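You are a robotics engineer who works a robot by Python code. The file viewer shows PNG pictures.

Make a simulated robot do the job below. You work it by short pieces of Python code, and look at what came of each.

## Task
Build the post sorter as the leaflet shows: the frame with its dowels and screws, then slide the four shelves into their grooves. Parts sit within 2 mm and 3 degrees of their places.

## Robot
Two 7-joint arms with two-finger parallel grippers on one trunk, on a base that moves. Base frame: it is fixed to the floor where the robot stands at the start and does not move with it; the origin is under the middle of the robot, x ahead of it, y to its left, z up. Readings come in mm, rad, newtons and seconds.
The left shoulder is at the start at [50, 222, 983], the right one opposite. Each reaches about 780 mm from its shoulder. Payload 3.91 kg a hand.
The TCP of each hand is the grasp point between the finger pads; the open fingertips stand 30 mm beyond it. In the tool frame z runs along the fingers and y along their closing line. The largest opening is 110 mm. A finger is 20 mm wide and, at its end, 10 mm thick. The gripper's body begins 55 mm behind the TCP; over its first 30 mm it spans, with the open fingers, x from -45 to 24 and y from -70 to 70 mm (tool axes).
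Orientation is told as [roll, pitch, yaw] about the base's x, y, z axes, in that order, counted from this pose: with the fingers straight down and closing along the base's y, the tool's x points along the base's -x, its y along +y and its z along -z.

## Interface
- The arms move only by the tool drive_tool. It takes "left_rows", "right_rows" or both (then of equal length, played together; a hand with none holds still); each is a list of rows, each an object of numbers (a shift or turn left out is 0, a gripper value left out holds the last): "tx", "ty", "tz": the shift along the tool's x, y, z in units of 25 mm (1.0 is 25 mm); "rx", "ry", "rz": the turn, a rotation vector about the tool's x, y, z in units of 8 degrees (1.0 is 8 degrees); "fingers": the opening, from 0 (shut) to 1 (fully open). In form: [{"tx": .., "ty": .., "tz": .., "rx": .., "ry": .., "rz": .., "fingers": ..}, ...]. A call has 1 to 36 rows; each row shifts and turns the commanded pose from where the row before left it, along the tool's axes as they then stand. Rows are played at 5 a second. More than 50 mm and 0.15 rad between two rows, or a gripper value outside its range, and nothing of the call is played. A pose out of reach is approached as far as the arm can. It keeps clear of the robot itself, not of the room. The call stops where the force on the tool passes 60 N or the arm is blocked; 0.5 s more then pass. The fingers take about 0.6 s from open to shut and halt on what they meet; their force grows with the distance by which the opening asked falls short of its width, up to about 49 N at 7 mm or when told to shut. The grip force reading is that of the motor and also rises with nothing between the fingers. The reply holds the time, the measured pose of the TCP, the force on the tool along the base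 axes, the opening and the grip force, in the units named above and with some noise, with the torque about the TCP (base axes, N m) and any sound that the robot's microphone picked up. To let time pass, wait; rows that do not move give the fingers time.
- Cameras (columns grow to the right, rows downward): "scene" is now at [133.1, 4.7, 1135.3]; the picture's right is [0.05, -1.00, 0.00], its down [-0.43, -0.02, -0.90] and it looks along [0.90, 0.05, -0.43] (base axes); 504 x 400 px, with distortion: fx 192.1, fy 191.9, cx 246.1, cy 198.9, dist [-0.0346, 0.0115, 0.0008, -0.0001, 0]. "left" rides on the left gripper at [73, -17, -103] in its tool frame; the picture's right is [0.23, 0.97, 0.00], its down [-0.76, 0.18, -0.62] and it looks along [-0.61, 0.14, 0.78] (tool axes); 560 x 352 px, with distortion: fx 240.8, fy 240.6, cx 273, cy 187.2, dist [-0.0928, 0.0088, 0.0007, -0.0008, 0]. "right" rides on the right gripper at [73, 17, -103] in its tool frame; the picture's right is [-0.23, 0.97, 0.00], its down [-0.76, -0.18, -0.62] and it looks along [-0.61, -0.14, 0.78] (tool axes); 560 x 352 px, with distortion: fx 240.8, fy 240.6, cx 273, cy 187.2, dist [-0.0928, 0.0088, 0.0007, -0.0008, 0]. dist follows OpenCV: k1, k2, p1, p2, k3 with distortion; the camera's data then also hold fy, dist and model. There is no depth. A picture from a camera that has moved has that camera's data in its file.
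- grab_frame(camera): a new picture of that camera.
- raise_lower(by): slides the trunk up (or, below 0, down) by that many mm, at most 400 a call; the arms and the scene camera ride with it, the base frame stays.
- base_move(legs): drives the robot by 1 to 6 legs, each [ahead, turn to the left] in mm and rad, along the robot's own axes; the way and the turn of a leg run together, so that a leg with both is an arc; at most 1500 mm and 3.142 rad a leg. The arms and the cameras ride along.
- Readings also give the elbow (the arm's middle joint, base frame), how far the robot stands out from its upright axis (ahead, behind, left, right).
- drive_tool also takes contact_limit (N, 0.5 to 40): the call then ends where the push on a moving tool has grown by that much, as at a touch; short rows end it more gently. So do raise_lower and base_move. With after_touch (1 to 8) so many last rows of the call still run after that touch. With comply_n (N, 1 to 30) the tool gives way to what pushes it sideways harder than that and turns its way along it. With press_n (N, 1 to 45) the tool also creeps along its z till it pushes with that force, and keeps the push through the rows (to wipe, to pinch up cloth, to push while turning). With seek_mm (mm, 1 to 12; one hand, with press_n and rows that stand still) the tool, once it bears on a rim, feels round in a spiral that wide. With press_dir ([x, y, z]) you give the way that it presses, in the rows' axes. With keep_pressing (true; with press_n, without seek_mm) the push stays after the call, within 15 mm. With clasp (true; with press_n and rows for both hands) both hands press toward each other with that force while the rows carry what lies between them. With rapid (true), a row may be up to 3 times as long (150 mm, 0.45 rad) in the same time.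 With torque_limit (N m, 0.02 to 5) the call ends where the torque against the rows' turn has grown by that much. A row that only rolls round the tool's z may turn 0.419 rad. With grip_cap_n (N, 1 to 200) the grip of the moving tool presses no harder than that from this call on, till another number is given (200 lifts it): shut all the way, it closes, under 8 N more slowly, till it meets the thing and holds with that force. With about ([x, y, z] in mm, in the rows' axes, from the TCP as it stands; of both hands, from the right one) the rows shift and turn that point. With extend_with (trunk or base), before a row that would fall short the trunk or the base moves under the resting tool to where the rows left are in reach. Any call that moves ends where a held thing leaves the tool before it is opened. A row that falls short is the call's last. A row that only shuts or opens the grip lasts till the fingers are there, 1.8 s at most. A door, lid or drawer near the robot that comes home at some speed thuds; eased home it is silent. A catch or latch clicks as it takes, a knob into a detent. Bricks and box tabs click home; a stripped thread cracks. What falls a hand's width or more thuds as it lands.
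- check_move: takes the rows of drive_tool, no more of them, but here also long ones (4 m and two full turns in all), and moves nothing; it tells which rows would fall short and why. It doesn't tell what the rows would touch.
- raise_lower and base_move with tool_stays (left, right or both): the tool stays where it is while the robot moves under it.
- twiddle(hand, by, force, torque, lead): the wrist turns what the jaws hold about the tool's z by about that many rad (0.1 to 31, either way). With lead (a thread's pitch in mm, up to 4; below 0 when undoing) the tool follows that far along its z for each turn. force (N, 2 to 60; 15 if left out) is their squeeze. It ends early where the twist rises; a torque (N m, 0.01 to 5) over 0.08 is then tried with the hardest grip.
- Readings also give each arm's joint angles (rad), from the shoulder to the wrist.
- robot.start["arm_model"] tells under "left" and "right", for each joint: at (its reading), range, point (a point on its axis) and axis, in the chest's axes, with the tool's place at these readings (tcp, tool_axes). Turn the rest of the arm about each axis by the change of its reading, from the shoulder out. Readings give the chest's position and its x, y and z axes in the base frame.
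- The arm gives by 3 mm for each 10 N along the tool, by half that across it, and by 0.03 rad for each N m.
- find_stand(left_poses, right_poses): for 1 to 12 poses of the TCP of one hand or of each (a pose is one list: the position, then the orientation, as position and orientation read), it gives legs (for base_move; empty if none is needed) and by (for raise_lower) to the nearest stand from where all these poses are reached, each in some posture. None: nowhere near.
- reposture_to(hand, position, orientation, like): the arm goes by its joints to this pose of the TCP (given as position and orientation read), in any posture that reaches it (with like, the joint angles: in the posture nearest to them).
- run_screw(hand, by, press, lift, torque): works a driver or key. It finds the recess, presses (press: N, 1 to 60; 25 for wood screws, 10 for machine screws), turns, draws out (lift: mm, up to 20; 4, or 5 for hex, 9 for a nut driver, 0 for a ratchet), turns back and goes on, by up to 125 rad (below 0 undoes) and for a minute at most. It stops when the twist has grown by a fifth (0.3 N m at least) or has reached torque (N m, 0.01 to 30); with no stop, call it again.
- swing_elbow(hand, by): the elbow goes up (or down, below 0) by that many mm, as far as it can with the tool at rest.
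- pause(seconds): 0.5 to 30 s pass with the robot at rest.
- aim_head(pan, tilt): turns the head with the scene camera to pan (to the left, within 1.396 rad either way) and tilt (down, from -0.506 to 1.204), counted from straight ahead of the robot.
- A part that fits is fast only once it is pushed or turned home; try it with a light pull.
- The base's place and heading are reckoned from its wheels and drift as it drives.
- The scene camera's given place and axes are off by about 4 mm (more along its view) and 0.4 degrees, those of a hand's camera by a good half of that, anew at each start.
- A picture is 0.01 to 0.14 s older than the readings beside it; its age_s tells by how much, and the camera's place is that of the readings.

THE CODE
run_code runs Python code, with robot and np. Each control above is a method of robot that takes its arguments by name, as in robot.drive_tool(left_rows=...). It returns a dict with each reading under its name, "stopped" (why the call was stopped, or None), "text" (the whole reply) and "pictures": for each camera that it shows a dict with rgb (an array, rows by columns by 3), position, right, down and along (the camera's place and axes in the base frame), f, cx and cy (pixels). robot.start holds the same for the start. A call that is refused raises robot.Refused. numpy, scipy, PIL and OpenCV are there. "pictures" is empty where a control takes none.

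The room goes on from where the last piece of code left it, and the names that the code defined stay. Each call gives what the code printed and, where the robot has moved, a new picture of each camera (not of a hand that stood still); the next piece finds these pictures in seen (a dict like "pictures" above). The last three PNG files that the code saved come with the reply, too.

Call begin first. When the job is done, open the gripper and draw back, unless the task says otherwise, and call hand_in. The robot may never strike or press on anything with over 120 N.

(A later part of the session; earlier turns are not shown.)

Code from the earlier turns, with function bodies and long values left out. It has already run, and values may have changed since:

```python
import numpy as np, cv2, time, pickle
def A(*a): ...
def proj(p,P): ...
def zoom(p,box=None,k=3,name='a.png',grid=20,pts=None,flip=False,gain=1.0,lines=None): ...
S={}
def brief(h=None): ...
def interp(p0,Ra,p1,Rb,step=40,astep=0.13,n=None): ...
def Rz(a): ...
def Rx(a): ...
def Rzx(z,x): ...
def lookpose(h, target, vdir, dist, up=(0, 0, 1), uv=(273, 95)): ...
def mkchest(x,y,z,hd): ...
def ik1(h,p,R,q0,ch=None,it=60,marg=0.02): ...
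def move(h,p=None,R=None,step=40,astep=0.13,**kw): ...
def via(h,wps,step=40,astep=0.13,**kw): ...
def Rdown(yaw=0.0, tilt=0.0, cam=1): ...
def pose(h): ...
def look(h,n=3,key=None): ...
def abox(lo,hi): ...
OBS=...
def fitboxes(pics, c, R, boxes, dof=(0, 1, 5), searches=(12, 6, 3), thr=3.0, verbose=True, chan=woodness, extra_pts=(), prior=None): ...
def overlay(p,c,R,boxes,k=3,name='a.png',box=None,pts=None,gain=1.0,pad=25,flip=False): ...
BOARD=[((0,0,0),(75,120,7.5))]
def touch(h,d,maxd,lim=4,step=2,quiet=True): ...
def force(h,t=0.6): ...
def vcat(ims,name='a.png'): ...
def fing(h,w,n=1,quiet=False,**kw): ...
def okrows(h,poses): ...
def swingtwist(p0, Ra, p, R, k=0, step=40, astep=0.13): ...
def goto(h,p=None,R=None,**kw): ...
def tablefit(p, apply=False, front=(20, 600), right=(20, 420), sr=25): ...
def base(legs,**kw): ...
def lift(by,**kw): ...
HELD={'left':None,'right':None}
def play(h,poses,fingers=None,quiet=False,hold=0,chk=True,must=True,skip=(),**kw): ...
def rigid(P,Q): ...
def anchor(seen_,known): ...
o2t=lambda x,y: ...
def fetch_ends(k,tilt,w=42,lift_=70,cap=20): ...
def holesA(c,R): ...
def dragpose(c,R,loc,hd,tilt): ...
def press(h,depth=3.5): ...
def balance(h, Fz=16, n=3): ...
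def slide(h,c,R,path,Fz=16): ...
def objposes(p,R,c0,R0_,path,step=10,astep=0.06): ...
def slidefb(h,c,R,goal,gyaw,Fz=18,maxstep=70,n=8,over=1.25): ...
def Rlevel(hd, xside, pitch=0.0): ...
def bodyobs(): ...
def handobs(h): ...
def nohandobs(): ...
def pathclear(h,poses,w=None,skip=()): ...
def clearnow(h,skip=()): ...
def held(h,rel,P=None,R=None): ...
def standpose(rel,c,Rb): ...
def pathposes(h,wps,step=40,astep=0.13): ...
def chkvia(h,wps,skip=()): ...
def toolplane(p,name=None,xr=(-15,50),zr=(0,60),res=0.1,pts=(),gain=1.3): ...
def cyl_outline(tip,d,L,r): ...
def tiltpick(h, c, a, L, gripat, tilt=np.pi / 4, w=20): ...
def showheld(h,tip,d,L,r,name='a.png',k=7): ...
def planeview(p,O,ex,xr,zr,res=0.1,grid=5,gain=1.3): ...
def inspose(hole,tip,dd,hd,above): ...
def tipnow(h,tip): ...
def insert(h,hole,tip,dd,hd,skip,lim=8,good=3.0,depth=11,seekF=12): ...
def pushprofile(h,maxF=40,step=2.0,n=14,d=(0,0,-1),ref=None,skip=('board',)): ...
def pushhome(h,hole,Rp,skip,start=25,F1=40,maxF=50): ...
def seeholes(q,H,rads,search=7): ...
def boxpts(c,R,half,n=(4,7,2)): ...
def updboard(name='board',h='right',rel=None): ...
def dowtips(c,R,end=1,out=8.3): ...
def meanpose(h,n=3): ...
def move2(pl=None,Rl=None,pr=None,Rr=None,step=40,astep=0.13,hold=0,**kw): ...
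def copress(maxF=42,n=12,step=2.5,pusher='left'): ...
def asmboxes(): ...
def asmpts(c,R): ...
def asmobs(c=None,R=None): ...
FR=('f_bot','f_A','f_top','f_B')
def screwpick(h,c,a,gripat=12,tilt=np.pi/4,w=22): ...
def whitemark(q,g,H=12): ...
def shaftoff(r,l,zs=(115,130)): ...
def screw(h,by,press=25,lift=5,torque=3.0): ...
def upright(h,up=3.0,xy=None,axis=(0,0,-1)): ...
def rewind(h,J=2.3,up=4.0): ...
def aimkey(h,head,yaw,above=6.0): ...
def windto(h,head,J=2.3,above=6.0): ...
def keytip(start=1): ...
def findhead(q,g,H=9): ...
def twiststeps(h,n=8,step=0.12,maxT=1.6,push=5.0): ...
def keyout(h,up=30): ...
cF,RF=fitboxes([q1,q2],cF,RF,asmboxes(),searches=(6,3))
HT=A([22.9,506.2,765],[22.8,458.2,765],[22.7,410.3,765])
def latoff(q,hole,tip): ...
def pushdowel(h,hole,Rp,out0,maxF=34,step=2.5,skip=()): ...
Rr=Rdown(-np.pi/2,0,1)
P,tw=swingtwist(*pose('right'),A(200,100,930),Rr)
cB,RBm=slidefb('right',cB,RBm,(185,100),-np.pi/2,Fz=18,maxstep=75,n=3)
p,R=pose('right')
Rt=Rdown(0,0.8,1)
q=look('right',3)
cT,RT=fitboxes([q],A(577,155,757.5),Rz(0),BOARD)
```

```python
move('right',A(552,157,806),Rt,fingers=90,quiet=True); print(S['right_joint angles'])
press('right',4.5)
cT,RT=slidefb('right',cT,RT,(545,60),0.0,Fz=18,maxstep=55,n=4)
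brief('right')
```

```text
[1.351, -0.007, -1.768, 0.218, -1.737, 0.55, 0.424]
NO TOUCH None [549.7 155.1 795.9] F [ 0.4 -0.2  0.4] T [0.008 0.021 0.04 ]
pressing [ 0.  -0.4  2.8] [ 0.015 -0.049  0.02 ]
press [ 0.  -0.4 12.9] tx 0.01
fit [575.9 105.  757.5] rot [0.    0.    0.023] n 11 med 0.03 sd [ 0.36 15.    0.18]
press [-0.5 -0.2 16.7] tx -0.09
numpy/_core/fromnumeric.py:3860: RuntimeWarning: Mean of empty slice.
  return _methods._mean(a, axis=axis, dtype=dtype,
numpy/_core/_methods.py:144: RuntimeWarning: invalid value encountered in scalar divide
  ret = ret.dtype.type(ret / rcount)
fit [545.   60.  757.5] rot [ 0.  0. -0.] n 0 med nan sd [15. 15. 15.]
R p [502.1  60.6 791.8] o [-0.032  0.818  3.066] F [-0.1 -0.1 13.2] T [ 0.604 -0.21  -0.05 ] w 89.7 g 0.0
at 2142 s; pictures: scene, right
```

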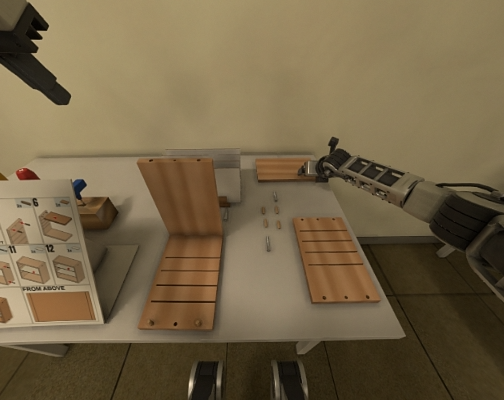

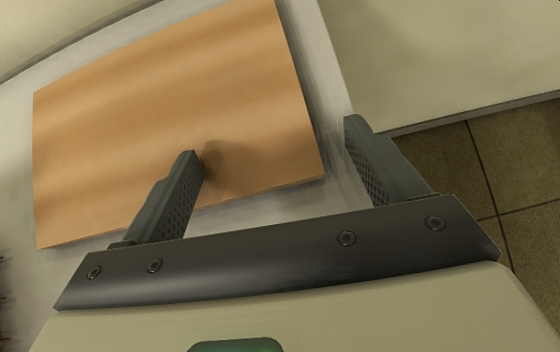

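```python
p,R=pose('right'); move('right',p+A(0,0,15),step=5,quiet=True); move('right',A(490,150,860),Rt,quiet=True)
q=look('right',3); cT,RT=fitboxes([q],A(577,155,757.5),Rz(0),BOARD)
for tilt in(0.3,0.4,0.5):
    R=Rdown(0,tilt,1); p=A(522,157,765)-R@A(-10,0,30); print(tilt,p,okrows('right',interp(*pose('right'),p,R))[1][:150])
```

```text
fit [572.3 151.8 757.5] rot [0.    0.    0.019] n 39 med 0.29 sd [0.14 0.11 0.18]
0.3 [522.688 157.    796.615] right hand would fall short: row 3, 4 (row 3: the arm is stretched; short by 6.0 mm and 0.035 rad; no clear posture reaches the last pose from here; i
0.4 [519.528 157.    796.526] right hand would fall short: row 4 (row 4: the arm is stretched; short by 15.0 mm and 0.087 rad; no clear posture reaches the last pose from here; it 
0.5 [516.393 157.    796.122] right hand would fall short: row 3 (row 3: the arm is stretched; short by 5.0 mm and 0.017 rad; the last pose is in reach with the trunk moved by -50.
at 2145 s; pictures: scene, right
```

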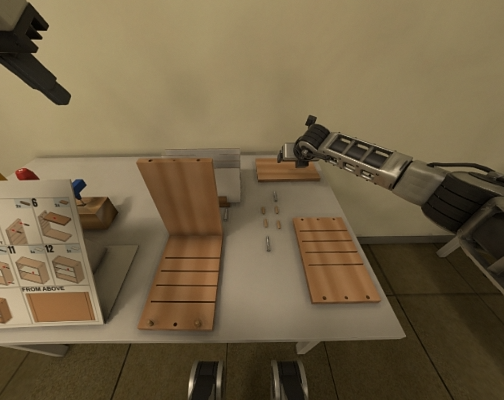

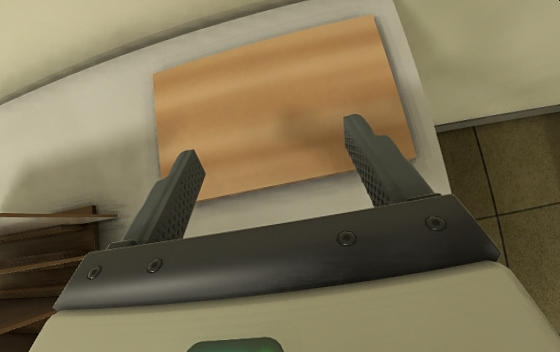

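```python
lift(-80,tool_stays='both'); clearnow('left')
for tilt in(0.2,0.3,0.4,0.5):
    R=Rdown(0,tilt,1); p=A(516,152,765)-R@A(-10,0,30); ok,t=okrows('right',interp(*pose('right'),p+A(8,0,0),R)); print(tilt,p,t[:100])
    if ok: break
move('right',p+A(0,0,10),R,fingers=90,quiet=True); print(S['right_joint angles'])
press('right',7); balance('right',26)
p,R=pose('right')
for i in range(3):
    move('right',p+A(-8*(i+1),0,0),R,step=4,quiet=True); print(S['right_position'],S['right_ft_force'])
q=look('right',2); cT,RT=fitboxes([q],cT+A(-12,0,0),RT,BOARD,searches=(25,12,6,3))
```

```text
chest [-199.2  317.3 1000. ]
left hand ('leaf', 112.9) arm ('leaf', 141.2) elbow [   5.  767. 1114.] [2.178, 0.935, -1.251, 1.655, -1.468, 1.965, -2.395]
0.2 [519.841 152.    796.389] right hand would fall short: row 4, 5 (row 4: the arm is stretched; short by 13.0 mm and 0.105 rad; 
0.3 [516.688 152.    796.615] right hand would fall short: row 3, 4 (row 3: the arm is stretched; short by 4.0 mm and 0.017 rad; n
0.4 [513.528 152.    796.526] right hand would fall short: row 4 (row 4: joint 4 at its end (1 is at the shoulder); short by 9.0 m
0.5 [510.393 152.    796.122] every row is in reach
[1.449, 0.161, -1.29, 0.564, -2.049, 1.143, 0.415]
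touch [509.5 153.3 796.4] F [-0.5 -0.6  2.5] T [ 0.011 -0.009  0.01 ]
pressing [-2.   0.3 10.9] [-0.048 -0.025 -0.02 ]
press [-6.8 -3.  20.7] tx -0.08
[505.6 152.8 795.7] [ 5.4 -1.6 21.8]
[496.8 154.1 795.6] [ 6.7 -0.  23. ]
[489.5 155.4 796.5] [ 7.4 -0.3 22.1]
fit [554.3 154.8 757.5] rot [0.    0.    0.027] n 22 med 0.25 sd [0.07 0.11 0.14]
at 2157 s; pictures: scene, right
```

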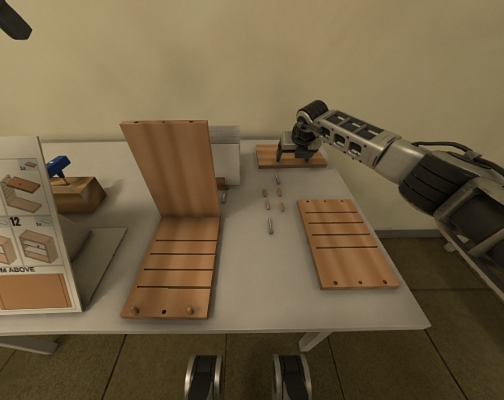

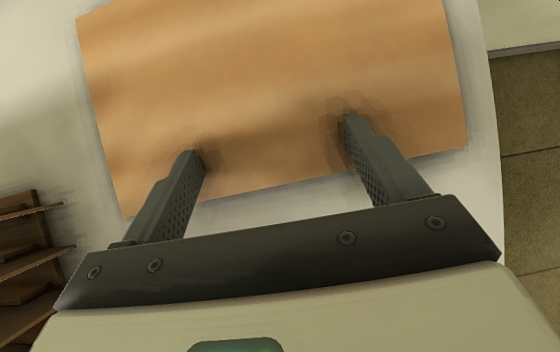

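```python
p,R=pose('right'); move('right',p+A(-28,0,0),R,step=7,quiet=True)
q=look('right',2); cT,RT=fitboxes([q],cT+A(-27,0,0),RT,BOARD,searches=(20,10,5,3))
p,R=pose('right'); move('right',p+A(0,0,22),step=5,quiet=True)
R=Rdown(0,0.5,1); p=A(min(cT[0]-4,521),cT[1],765)-R@A(-10,0,30)
move('right',p+A(0,0,10),R,quiet=True); press('right',9)
cT,RT=slidefb('right',cT,RT,(522,60),0.0,Fz=25,maxstep=35,n=4)
brief('right')
```

```text
fit [525.3 154.1 757.5] rot [0.    0.    0.026] n 22 med 0.21 sd [0.07 0.13 0.14]
touch [515.8 152.  796. ] F [-0.5 -0.8  1.3] T [-0.019 -0.012  0.05 ]
pressing [-2.  -1.3 15.4] [-0.057 -0.036 -0.02 ]
press [-3.3 -2.3 20.6] tx -0.02
fit [522.6 128.  757.5] rot [0.    0.    0.009] n 24 med 0.04 sd [0.06 0.08 0.1 ]
press [ 0.   5.8 23.5] tx -0.13
fit [524.4  91.9 757.5] rot [ 0.    0.   -0.01] n 24 med 0.06 sd [0.06 0.08 0.1 ]
press [ 0.5  4.7 21.5] tx -0.14
fit [520.8  59.  757.5] rot [ 0.     0.    -0.002] n 24 med 0.06 sd [0.06 0.08 0.1 ]
R p [512.9  57.  795.6] o [-0.002  0.519  3.112] F [-0.4  4.8 21.1] T [-0.137 -0.034  0.03 ] w 89.5 g 0.0
at 2174 s; pictures: scene, right
```

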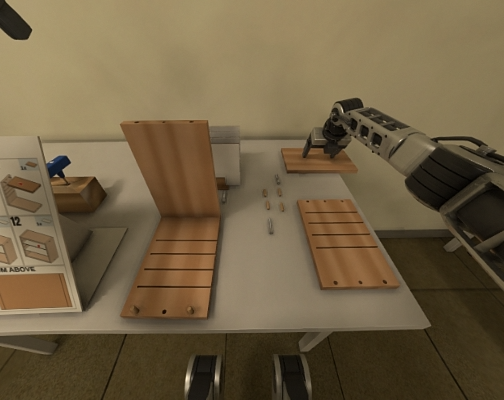

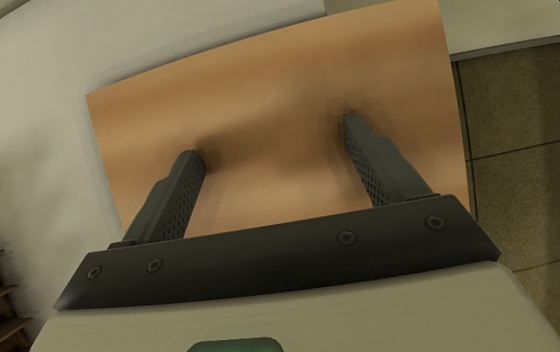

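```python
cT,RT=slidefb('right',cT,RT,(395,60),0.0,Fz=24,maxstep=65,n=3)
p,R=pose('right'); move('right',p+A(0,0,25),step=5,quiet=True); move('right',A(350,90,880),Rdown(0,0.2,1),quiet=True)
lift(90); base([[-105,0]]); brief(); clearnow('left')
goto('right',A(190,130,900),Rr,fingers=110,quiet=True); print(S['right_joint angles'])
q=look('right',2); cB,RBm=fitboxes([q],cB,RBm,BOARD)
```

```text
press [-1.7  5.5 21.4] tx -0.1
fit [459.2  54.3 757.5] rot [ 0.     0.    -0.007] n 24 med 0.06 sd [0.06 0.07 0.1 ]
press [ 5.7 -1.  21.6] tx -0.08
fit [395.8  62.1 757.5] rot [ 0.  0. -0.] n 24 med 0.04 sd [0.06 0.08 0.1 ]
chest [-199.7  318.2 1089.1]
base [-304.391  315.838   -0.005] chest [-306.2  317.7 1088.9]
L p [ 117.1  600.4 1236.5] o [-0.    -0.503 -0.005] F [-0.2  0.7  0.4] T [ 0.001 -0.01  -0.01 ] w 0.0 g 36.3 
R p [244.5  89.7 971.2] o [ 0.001  0.199 -3.134] F [-0.2  0.1  0. ] T [-0.02  -0.002 -0.03 ] w 89.7 g 0.1 
left hand ('leaf', 196.9) arm ('leaf', 280.9) elbow [-101.  767. 1205.] [2.185, 0.934, -1.257, 1.649, -1.464, 1.965, -2.396]
[1.323, 0.628, -1.201, 1.534, -1.785, 1.784, 2.419]
fit [183.5  99.1 757.5] rot [ 0.     0.    -1.571] n 25 med 0.06 sd [0.09 0.11 0.16]
at 2191 s; pictures: scene, right, left
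```

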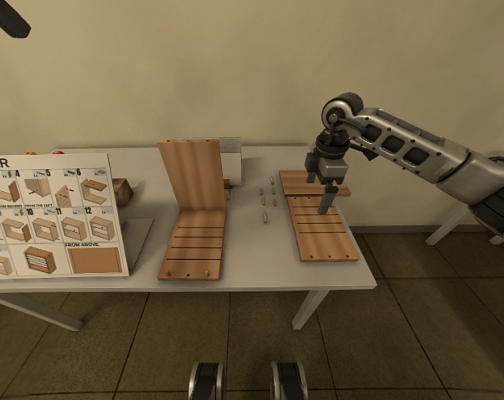

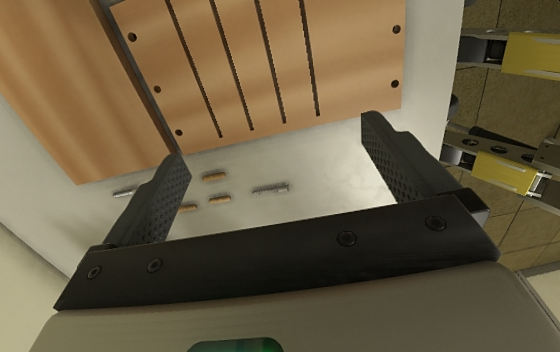

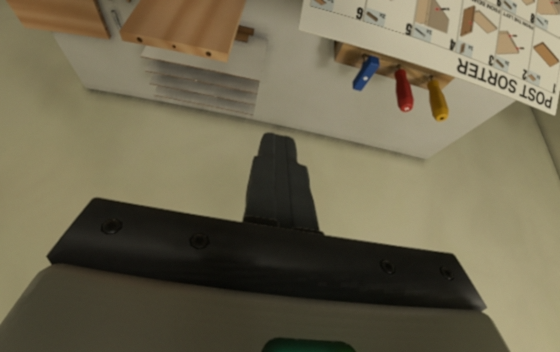

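```python
move('right',A(cB[0],cB[1],805),Rr,quiet=True)
press('right',7)
cB,RBm=slidefb('right',cB,RBm,(62,110),-np.pi/2,Fz=22,maxstep=65,n=3)
cB,RBm=slidefb('right',cB,RBm,(62,275),-np.pi/2,Fz=22,maxstep=60,n=4)
p,R=pose('right'); move('right',p+A(0,0,15),step=4,quiet=True); move('right',p+A(0,0,90),quiet=True)
OBS['B']=(cB,RBm,A(75,120,7.5))
```

```text
touch [183.9 100.2 795. ] F [0.7 0.1 0.8] T [ 0.002 -0.02  -0.02 ]
pressing [-2.4 -1.3 13.2] [0.019 0.112 0.03 ]
press [-4.7 -2.5 18.7] tx -0.21
fit [122.6 105.2 757.5] rot [ 0.     0.    -1.571] n 17 med 0.18 sd [0.1  0.09 0.15]
press [ 5.1 -1.9 21.8] tx -0.23
fit [ 63.  110.4 757.5] rot [ 0.     0.    -1.572] n 17 med 0.14 sd [0.11 0.09 0.15]
press [ 7.  -1.1 19.7] tx -0.17
fit [ 59.8 168.3 757.5] rot [ 0.     0.    -1.573] n 17 med 0.19 sd [0.11 0.09 0.16]
press [-2.2 -6.7 24.3] tx 0.19
fit [ 60.4 229.9 757.5] rot [ 0.     0.    -1.575] n 17 med 0.18 sd [0.11 0.09 0.16]
press [-0.8 -5.8 22.4] tx 0.19
fit [ 62.9 274.7 757.5] rot [ 0.     0.    -1.571] n 17 med 0.17 sd [0.12 0.1  0.16]
at 2214 s; pictures: scene, right
```

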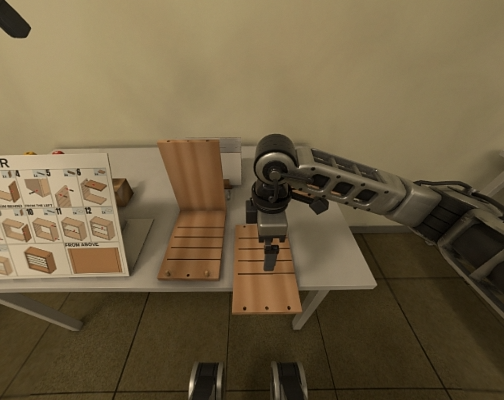

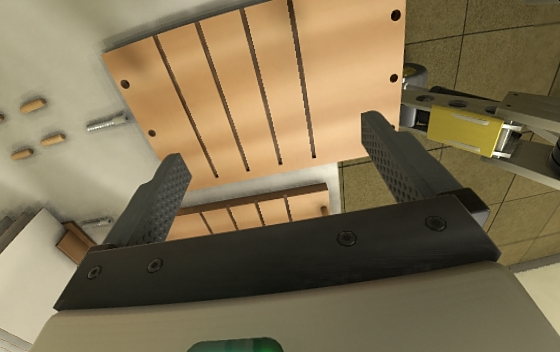

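```python
R=Rdown(0,0.45,1)
goto('right',A(330,70,880),R,fingers=80,quiet=True); q=look('right',2); cT,RT=fitboxes([q],cT,RT,BOARD)
p=A(cT[0],cT[1]+5,765)-R@A(-10,0,30)
move('right',p+A(0,0,10),R,quiet=True); press('right',9)
cT,RT=slidefb('right',cT,RT,(215,62),0.0,Fz=24,maxstep=65,n=4)
p,R=pose('right'); move('right',p+A(0,0,25),step=5,quiet=True)
R=Rdown(0,0,1); move('right',A(cT[0]+12,cT[1]+5,830),R,quiet=True); move('right',A(cT[0]+12,cT[1]+5,805),R,quiet=True); press('right',8)
cT,RT=slidefb('right',cT,RT,(24,62),0.0,Fz=22,maxstep=65,n=5)
p,R=pose('right'); move('right',p+A(0,0,15),step=4,quiet=True); move('right',p+A(20,0,90),quiet=True)
q=look('right',3); cT,RT=fitboxes([q],cT,RT,BOARD); tablefit(q,front=(150,400),right=None)
```

```text
fit [392.5  60.6 757.5] rot [0.    0.    0.006] n 29 med 0.11 sd [0.09 0.09 0.13]
touch [390.2  66.2 797.5] F [-0.   0.2 -0.2] T [0.008 0.021 0.01 ]
pressing [-4.1 -1.5 15.9] [-0.12   0.088  0.   ]
press [-6.8 -0.3 21.2] tx -0.13
fit [331.6  62.7 757.5] rot [ 0.  0. -0.] n 24 med 0.06 sd [0.05 0.08 0.09]
press [ 5.9 -1.  21.1] tx 0.02
fit [268.3  62.2 757.5] rot [0.    0.    0.002] n 24 med 0.06 sd [0.05 0.09 0.1 ]
press [ 7.  -0.8 20.5] tx 0.07
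fit [212.7  63.1 757.5] rot [0.    0.    0.001] n 24 med 0.05 sd [0.05 0.08 0.09]
touch [224.9  68.9 793.9] F [-1.1  0.6  0.3] T [ 0.014 -0.039 -0.01 ]
pressing [-3.2  0.5 15.1] [-0.113  0.119 -0.03 ]
press [-5.3 -2.  21.4] tx 0.14
fit [150.6  63.5 757.5] rot [ 0.     0.    -0.004] n 23 med 0.13 sd [0.06 0.09 0.09]
press [ 5.7 -0.2 20.5] tx 0.13
fit [ 86.3  61.7 757.5] rot [0.    0.    0.005] n 23 med 0.06 sd [0.05 0.08 0.09]
press [ 5.8  1.6 20.5] tx 0.19
fit [ 25.8  62.8 757.5] rot [0.    0.    0.004] n 23 med 0.12 sd [0.06 0.08 0.09]
fit [ 21.6  62.1 757.5] rot [0.    0.    0.014] n 40 med 0.35 sd [0.11 0.1  0.12]
table corner seen at [71.  0.] turn 0.1785 n 18 0 med 3.54
at 2252 s; pictures: scene, right
```

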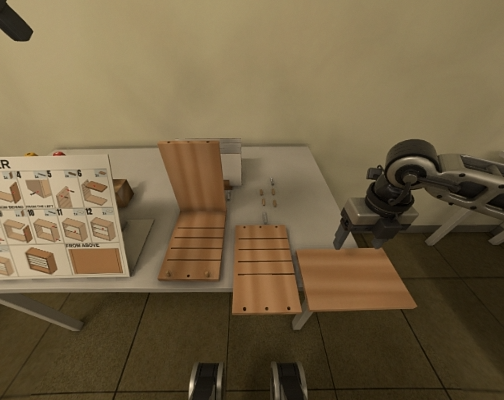

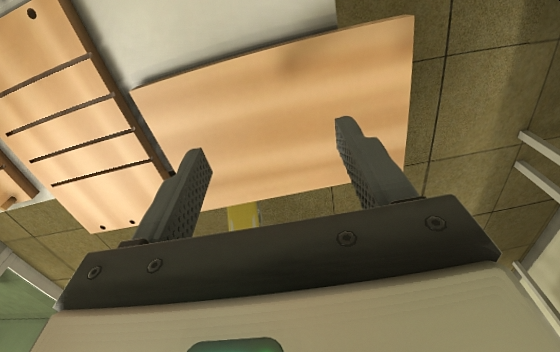

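```python
cT=A(23,62.4,757.5); RT=Rz(0.008); OBS['topb']=(cT,RT,A(75,120,7.5))
move('right',A(80,70,950),quiet=True)
base([[-170,0]]); brief()
Rpin=Rlevel(0,1); ppin=A(-34,52,757.5)
for z in(950,1020,1089):
    ch=mkchest(-475,317,z,0)
    for pp in(ppin,ppin+A(-65,0,0)):
        q,ok=ik1('right',pp,Rpin,A([0.1,0.7,-1.1,2.0,-1.35,-0.9,-2.6]),ch); print(z,ok,q.round(2))
Ru=Rzx((0,1,0),(0,0,1))
print(S['right_joint angles'])
W=[(A(-40,80,960),Rdown(np.pi/2,0,1)),(A(-60,130,960),Ru),(A(-40,60,900),Rzx((1,0,0),(0,0,1))),(A(-100,52,800),Rpin)]
P=pathposes('right',W,150,0.3); print(len(P),okrows('right',P))
```

```text
base [-468.907  319.504   -0.001] chest [-470.   318.4 1091.2]
L p [ -45.7  601.7 1237.3] o [-0.    -0.503 -0.006] F [ 0.3 -0.6  0. ] T [-0.003  0.03   0.02 ] w 0.0 g 36.3 
R p [-83.4  71.1 950.2] o [0.009 0.    3.139] F [0.  0.6 0.1] T [0.01  0.001 0.02 ] w 79.9 g 0.1 
950 True [ 0.12  1.16 -0.8   2.28 -0.86 -0.98 -2.93]
950 True [-0.06  1.3  -0.84  2.44 -1.04 -1.14 -2.82]
1020 True [ 0.09  1.04 -0.89  2.07 -1.1  -0.95 -2.76]
1020 True [-0.08  1.15 -0.94  2.21 -1.24 -1.11 -2.7 ]
1089 True [ 0.09  0.92 -0.98  1.82 -1.31 -0.95 -2.57]
1089 True [-0.06  1.01 -1.01  1.95 -1.4  -1.09 -2.55]
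[1.414, 1.028, -1.211, 2.03, -1.548, 1.817, 0.988]
24 (True, 'every row is in reach')
at 2255 s; pictures: scene, right, left
```

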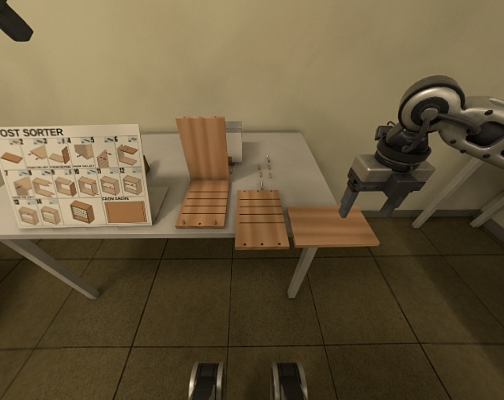

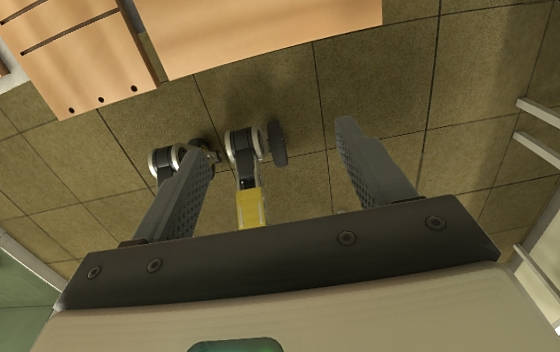

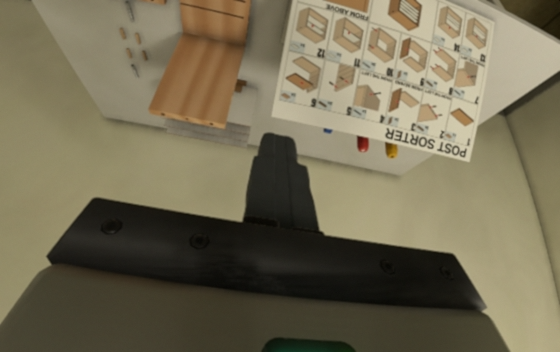

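```python
chkvia('right',W)
for w in W:
    move('right',*w,quiet=True,fingers=50); print(S['right_joint angles'])
move('right',A(-105,52,759),Rpin,step=15); print(S['right_joint angles'])
q=look('right',3); c1,R1=fitboxes([q],cT,RT,BOARD)
overlay(q,cT,RT,BOARD,k=2,box=(0,0,560,300))
```

```text
52 (('topb', 8.8, 49), ('topb', 154.9, 26)) every row is in reach
[1.503, 0.916, -1.281, 1.836, -1.548, 1.808, -0.66]
[0.709, 1.157, -0.909, 1.714, -0.281, 1.112, -1.689]
[-0.347, 0.278, 0.017, 2.313, -0.169, -0.415, -2.721]
[-0.621, 0.367, -0.061, 2.114, -1.782, -0.264, -2.658]
R p [-104.2   53.2  760.5] o [ 1.573  0.001 -1.572] F [0.2 0.4 0.1] T [ 0.013 -0.029  0.   ] w 49.5 g 0.0 
[-0.578, 0.475, -0.197, 1.963, -1.939, -0.452, -2.44]
fit [ 21.4  67.3 757.5] rot [0.    0.    0.012] n 26 med 0.13 sd [0.38 2.14 0.95]
at 2269 s; pictures: scene, right, a.png
```

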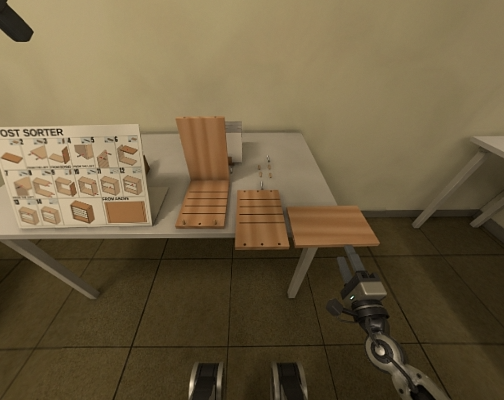

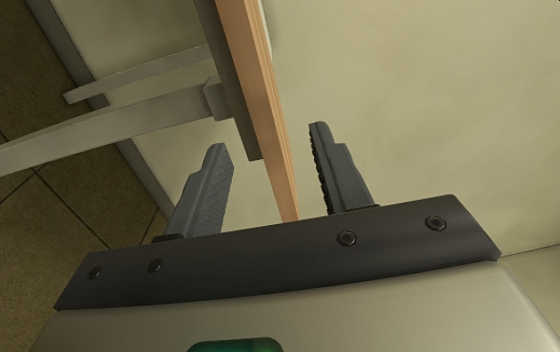

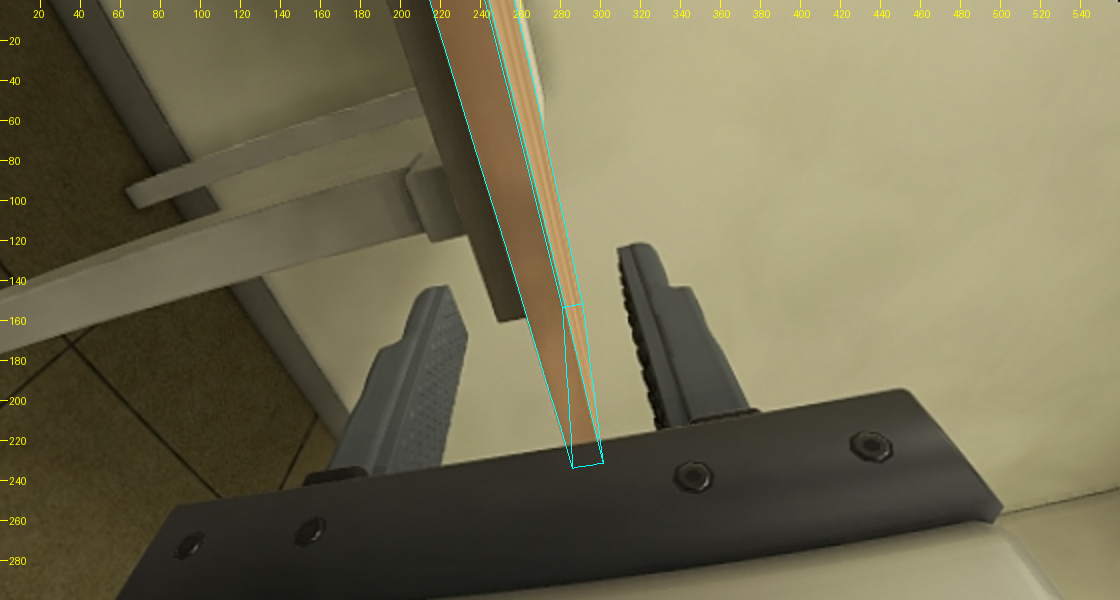

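```python
del OBS['topb']
r=move('right',A(-35,52,757.5),Rpin,step=5,contact_limit=5,skip=('table',),fingers=40)
q0=look('right',3); c1,R1=fitboxes([q0],cT,RT,BOARD,dof=(0,2,5),searches=(5,3))
fing('right',0,3,grip_cap_n=15); fing('right',0,3,grip_cap_n=200); print(force('right'))
P,Rm=meanpose('right'); HT_in=(Rm.T@(A(c1[0],cT[1],757.5)-P),Rm.T@R1); print(HT_in)
p,R=pose('right'); move('right',p+A(0,0,40),step=5,skip=('table',)); print(force('right'))
```

```text
R p [-33.9  51.8 757.7] o [ 1.573  0.    -1.572] F [-0.6  0.7  0.8] T [ 0.012 -0.019  0.02 ] w 39.7 g 0.1 
fit [ 22.4  62.4 757.1] rot [0.    0.    0.011] n 15 med 0.02 sd [1.19 0.11 2.04]
R p [-34.4  51.7 757.4] o [ 1.571  0.    -1.572] F [ 0.  -0.4  0.9] T [-0.014  0.039  0.06 ] w 14.9 g 15.6 
R p [-33.5  52.3 757.5] o [ 1.571  0.    -1.572] F [1.2 0.5 0.7] T [-0.065 -0.147  0.   ] w 14.8 g 48.8 
(array([0.4, 0.3, 0.1]), array([-0.081, -0.189,  0.04 ]))
(array([10.163, -0.015, 55.841]), array([[ 0.012,  1.   ,  0.   ],
       [-0.   , -0.   ,  1.   ],
       [ 1.   , -0.012,  0.   ]]))
R p [-33.5  50.5 797.5] o [ 1.564 -0.002 -1.573] F [ 0.2  0.4 -2.6] T [-0.01  0.2  -0.06] w 14.8 g 48.8 
(array([-0.8, -0.8, -3.4]), array([-0.044,  0.237, -0.03 ]))
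at 2281 s; pictures: scene, right
```

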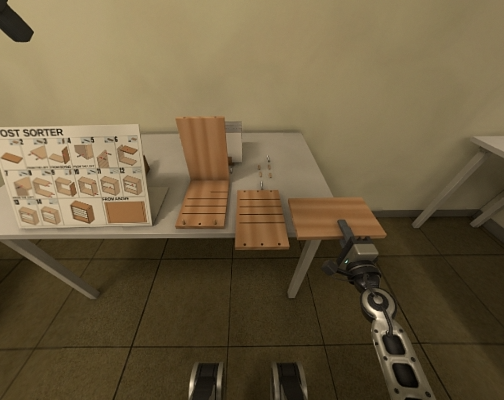

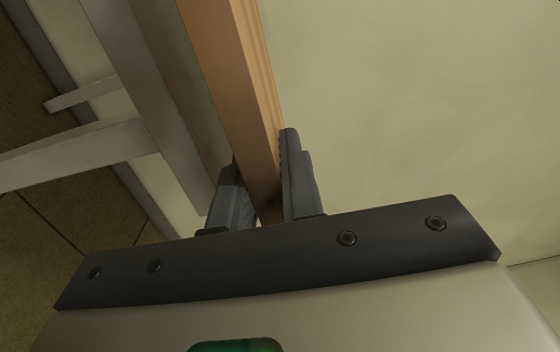

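```python
HELD['right']=boxpts(HT_in[0],HT_in[1],(75,120,7.5))
W2=[(A(-40,52,930),Rpin),(A(-40,60,930),Rzx((1,0,0),(0,0,1))),(A(-60,130,960),Ru)]
chkvia('right',W2)
for w in W2: move('right',*w,quiet=True,step=25); print(S['right_joint angles'])
p,R=pose('right'); play('right',[(p,R@Rz(np.pi*(i+1)/20)) for i in range(20)]); print(S['right_joint angles'])
base([[165,0]]); brief(); print(S['right_joint angles'])
```

```text
30 (('held:B', 60.5, 0), ('table', 181.2, 29)) every row is in reach
[-0.264, -0.054, 0.216, 2.384, -2.721, 0.585, -1.918]
[-0.271, -0.052, 0.18, 2.388, -2.78, 0.572, -0.307]
[0.314, 0.731, -0.136, 1.709, -0.848, 1.382, -1.248]
R p [-58.1 131.1 959.9] o [ 2.385 -1.57  -0.817] F [ 0.5 -0.4 -3.9] T [-0.223  0.018 -0.02 ] w 14.8 g 49.0 
[0.637, 1.126, -0.806, 1.71, -0.339, 1.122, 1.501]
base [-305.056  320.395   -0.004] chest [-304.1  319.7 1090.9]
L p [ 120.8  600.3 1237. ] o [-0.001 -0.502 -0.008] F [ 0.6 -1.  -0.5] T [-0.02  -0.002 -0.02 ] w 0.0 g 35.7 
R p [105.4 128.7 960.6] o [ 2.486 -1.57  -0.921] F [ 0.4 -0.7 -3. ] T [-0.224  0.027  0.   ] w 14.8 g 48.9 
[0.635, 1.124, -0.806, 1.709, -0.335, 1.124, 1.499]
at 2297 s; pictures: scene, right, left
```

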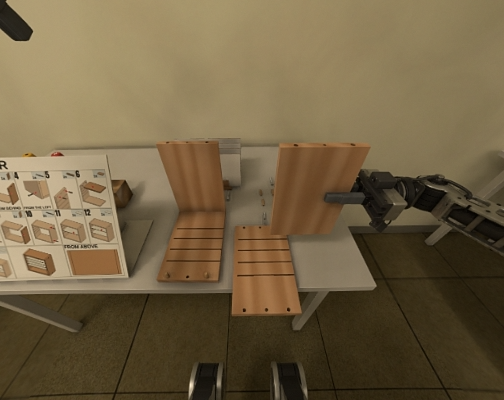

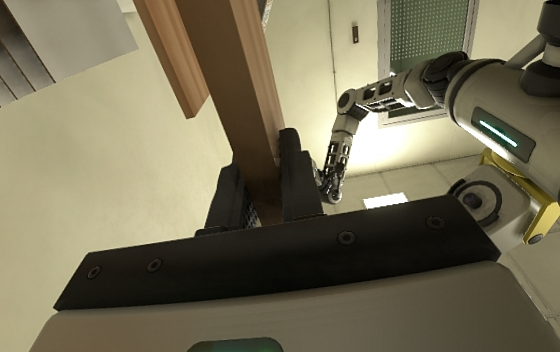

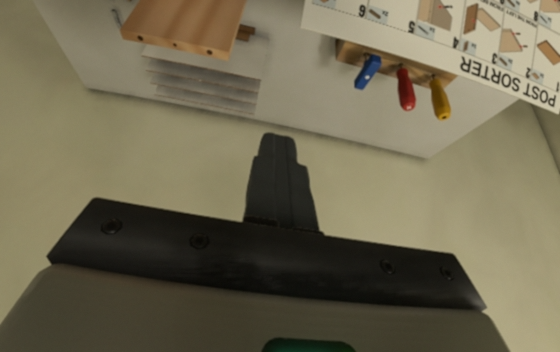

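```python
c,Rb=held('right',HT_in); OBS['topb']=(c,Rb,A(75,120,8))
via('left',[(A(80,520,1100),Rdown(0,0,-1)),(A(60,490,950),Rdown(-0.6,0,-1))],fingers=100,quiet=True)
move('left',A(68,450,870),quiet=True); q1=look('left',3); print(S['left_joint angles'])
X1=seeholes(q1,HT[1:2],(3.5,))
move('left',A(85,440,880),Rdown(-0.1,0,-1),quiet=True); q2=look('left',3); X2=seeholes(q2,HT[1:2],(3.5,))
cF,RF=fitboxes([q1,q2],cF,RF,asmboxes(),searches=(8,4,2)); HT=np.array([cF+RF@A(x,120,225) for x in(48,0,-48)]); print(HT.round(1))
asmobs(cF,RF)
overlay(q2,cF,RF,asmboxes(),k=3,box=(100,0,460,160),pts=np.vstack([HT,HT[[0,2]]+A(0,0,19.7)]))
```

```text
[1.677, 0.723, -1.808, 2.063, -1.58, 1.388, -2.403]
[[22.8, 462.1]]
[[23.4, 463.0]]
fit [248.3 459.7 885. ] rot [-1.571  0.     1.559] n 59 med 0.31 sd [0.07 0.2  0.14]
[[ 23.9 510.3 765. ]
 [ 23.3 462.4 765. ]
 [ 22.7 414.4 765. ]]
at 2302 s; pictures: scene, left, a.png
```

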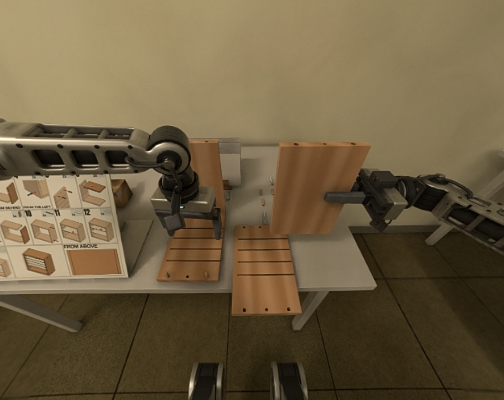

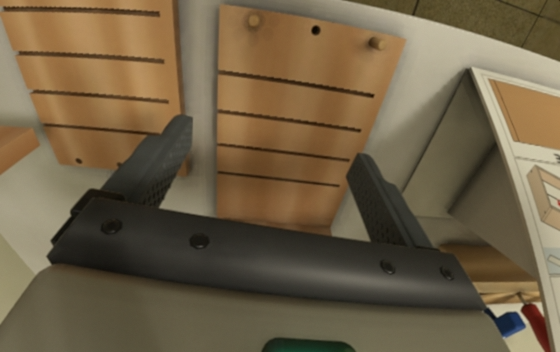

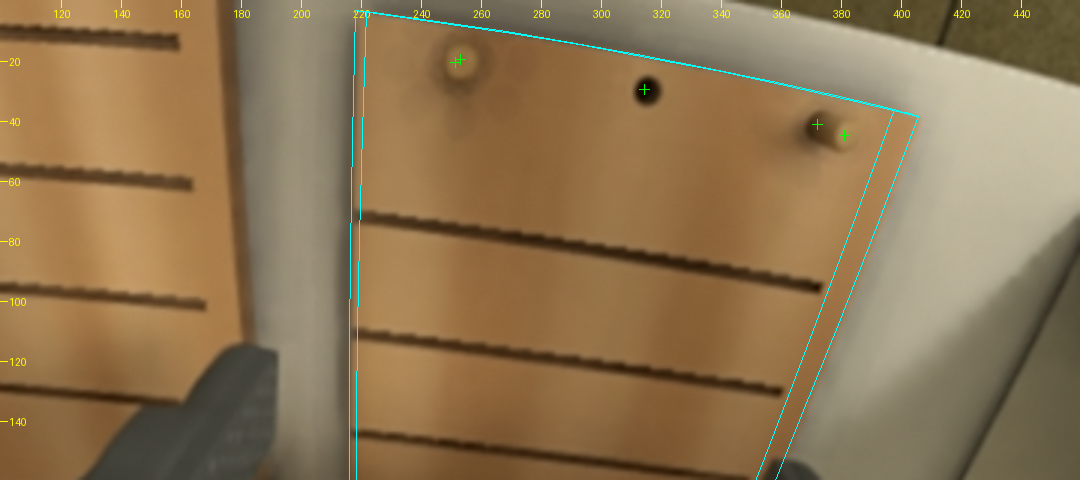

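```python
OBS['dw']=abox((17,407,765),(30,517,786))
tgt=HT[1]+A(0,0,22)
P1,R1o=lookpose('left',tgt,(0.35,-1,-0.16),290,up=(0,0,1),uv=(273,85)); print(P1,R1o.round(2))
move('left',A(20,590,900),Rdown(-0.7,0.2,-1),quiet=True,fingers=60)
goto('left',P1,R1o); clearnow('left')
del OBS['topb']
RTt=RF.copy()
pT,RgT=standpose(HT_in,HT[1]+A(0,0,120),RTt); print(pT,RgT.round(3))
via('right',[(A(40,250,980),RgT),(pT+A(0,0,70),RgT),(pT+A(0,0,30),RgT)],step=20,skip=('dw',)); print(S['right_joint angles'])
qa=look('left',3); c,Rb=held('right',HT_in)
overlay(qa,c,Rb,BOARD,k=5,box=(190,50,370,150),pts=np.vstack([HT,HT[[0,2]]+A(0,0,19.7),dowtips(c,Rb,1,0)]),flip=True,gain=1.2)
```

```text
[-30.345 615.345 856.677] [[ 0.08  0.95  0.3 ]
 [ 0.45  0.23 -0.86]
 [-0.89  0.21 -0.41]]
L p [-29.1 614.9 856.4] o [ 0.464 -1.096 -1.744] F [0.3 0.3 0.3] T [ 0.009  0.011 -0.04 ] w 60.0 g 0.1 
left hand ('leaf', 53.7) arm ('leaf', 151.6) elbow [-336.  823. 1069.] [1.695, 1.93, -2.246, 2.089, -0.527, 0.874, 1.089]
[ 22.64  406.399 894.512] [[-0.    -1.     0.011]
 [ 0.012  0.011  1.   ]
 [-1.     0.     0.012]]
R p [ 21.8 407.9 927.1] o [ 2.96  -1.557 -1.398] F [-0.4 -0.7 -3.8] T [-0.201 -0.     0.   ] w 14.8 g 49.2 
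[0.819, 0.606, -1.34, 2.026, -0.813, 0.243, 1.752]
at 2314 s; pictures: scene, right, left, a.png
```

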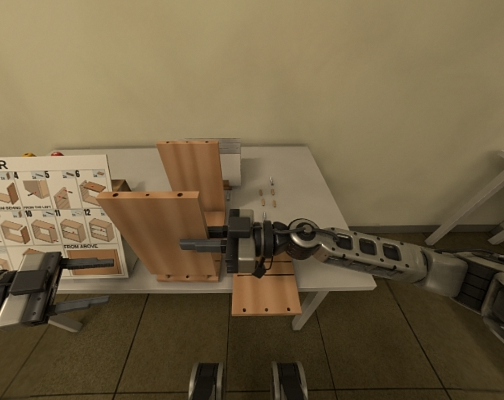

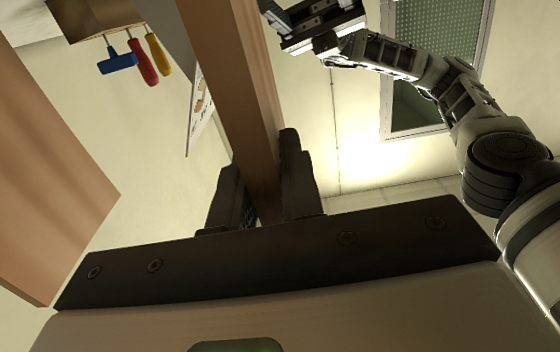

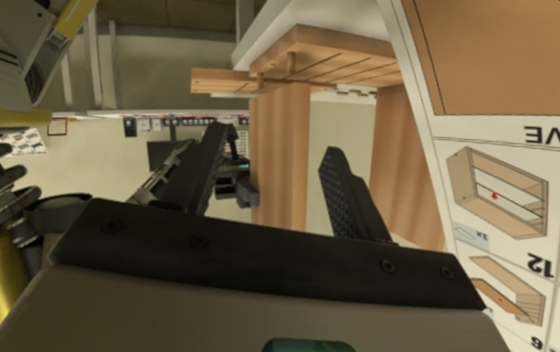

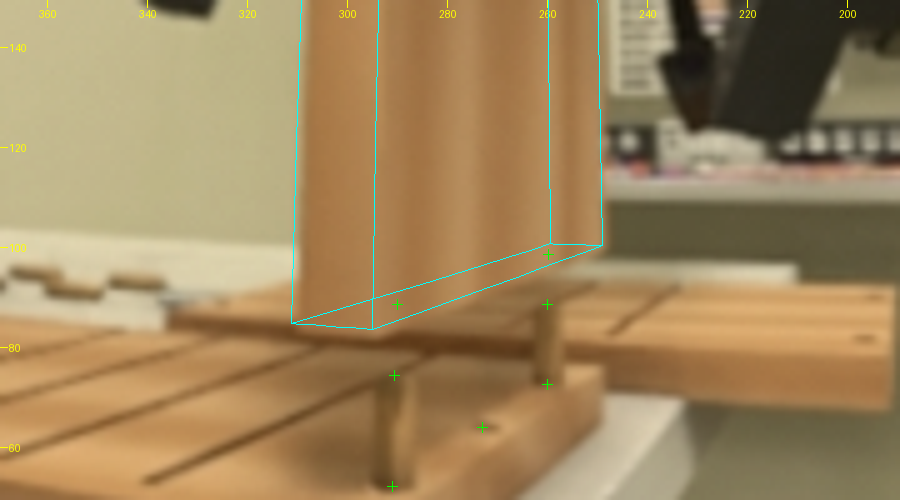

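```python
lift(110,tool_stays='both'); print(S['right_joint angles'],S['right_position'])
c,Rb=held('right',HT_in); OBS['topb']=(c,Rb,A(75,120,8))
P2,R2o=lookpose('left',tgt+A(0,10,0),(1,-0.45,-0.45),235,up=(0,0,1),uv=(273,85)); print(P2,R2o.round(2))
P,tw=swingtwist(*pose('left'),P2,R2o); print(pathclear('left',P),okrows('left',P))
```

```text
chest [-304.7  319.  1198.3]
[0.469, 0.49, -1.168, 1.744, -0.789, 0.494, 1.398] [ 22.1 408.3 927.5]
[-58.89 509.24 872.27] [[-0.45  0.53  0.72]
 [ 0.45  0.83 -0.32]
 [-0.77  0.18 -0.61]]
(('topb', 16.7, 4), ('topb', 171.6, 4)) (True, 'every row is in reach')
at 2317 s; pictures: scene
```

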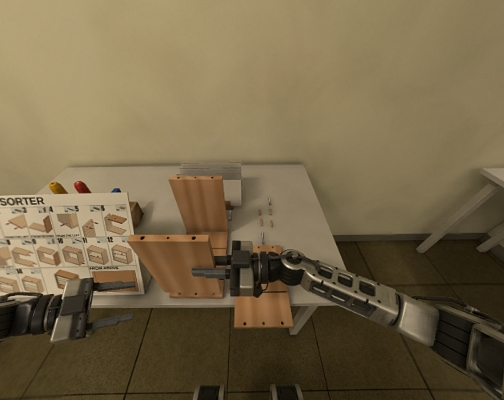

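```python
SK=FR+('table','dw','topb')
p,R=pose('right'); move('right',p+A(0.8,-1.5,-8),quiet=True,skip=SK)
qa=look('left',3)
goto('left',P2,R2o,quiet=True); qb=look('left',3); print(S['left_joint angles'])
c,Rb=held('right',HT_in,*meanpose('right')); print(c,dowtips(c,Rb,1,0).round(1))
pts=np.vstack([HT,HT[[0,2]]+A(0,0,19.7)])
vcat([overlay(qa,c,Rb,BOARD,k=6,box=(220,40,340,110),pts=pts,flip=True,gain=1.2,name=None),overlay(qb,c,Rb,BOARD,k=5,box=(175,35,375,125),pts=pts,flip=True,gain=1.2,name=None)])
c1,R1=fitboxes([qa,qb],c,Rb,BOARD,dof=(0,1,2,3,4,5),searches=(4,2)); print(dowtips(c1,R1,1,0).round(1))
```

```text
[1.044, 1.255, -2.416, 2.512, 2.349, 1.084, -1.576]
[ 23.619 460.871 909.894] [[ 23.8 509.1 790. ]
 [ 22.9 413.1 789.8]]
fit [ 21.6 462.3 908.9] rot [-1.573  0.008  1.563] n 22 med 0.15 sd [0.32 0.71 0.28 0.45 0.34 0.17]
[[ 22.1 509.4 788.5]
 [ 21.4 413.4 789.3]]
at 2322 s; pictures: scene, right, left, a.png
```

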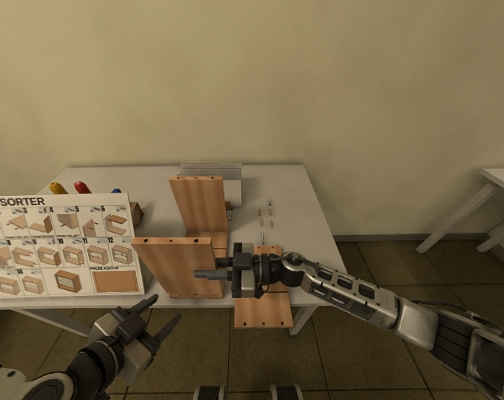

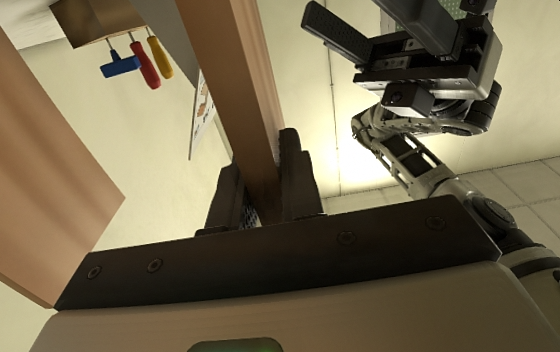

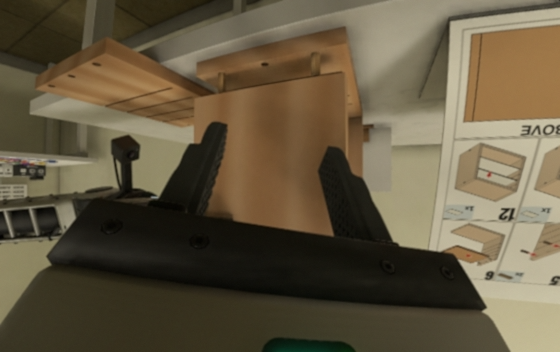

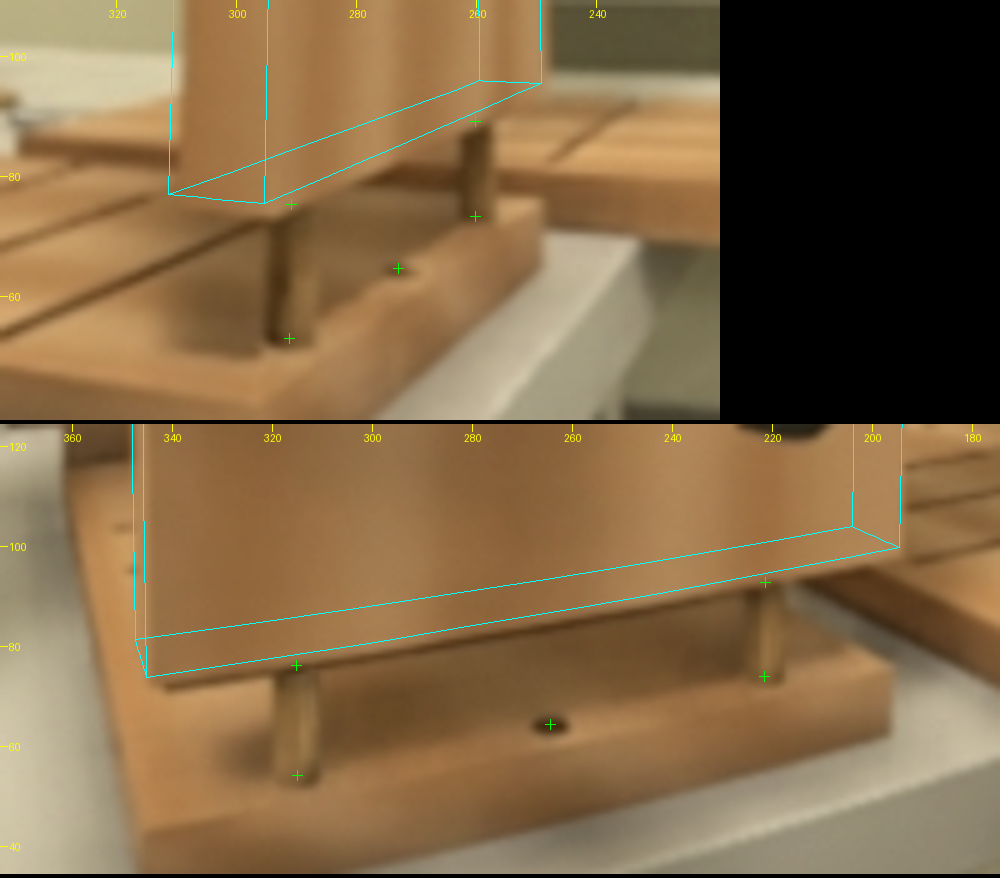

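```python
p,R=pose('right'); E=A(22,461.4,789); Q=Rx(0.006)
move('right',E+Q@(p-E)+A(1.3,0.9,0),Q@R,quiet=True,skip=SK)
qb=look('left',3); c,Rb=held('right',HT_in,*meanpose('right',2)); print(dowtips(c,Rb,1,0).round(1))
touch('right',(0,0,-1),12,8,step=1.5); print(force('right'))
c,Rb=held('right',HT_in,*meanpose('right',2)); print(dowtips(c,Rb,1,0).round(1))
qc=look('left',3)
vcat([zoom(qb,(175,35,375,125),k=5,pts=proj(qb,pts),flip=True,gain=1.2,name=None),zoom(qc,(175,35,375,125),k=5,pts=proj(qc,pts),flip=True,gain=1.2,name=None)])
```

```text
[[ 23.8 509.7 788.6]
 [ 22.8 413.7 788.4]]
touch [ 21.9 405.8 910.5] F [-0.8 -0.5 -3.7] T [-0.195  0.04  -0.23 ]
(array([ 0.8, -0.1, -2.8]), array([-0.683, -0.009,  0.05 ]))
[[ 23.2 510.9 781.7]
 [ 22.2 414.9 781.3]]
at 2329 s; pictures: scene, right, a.png
```

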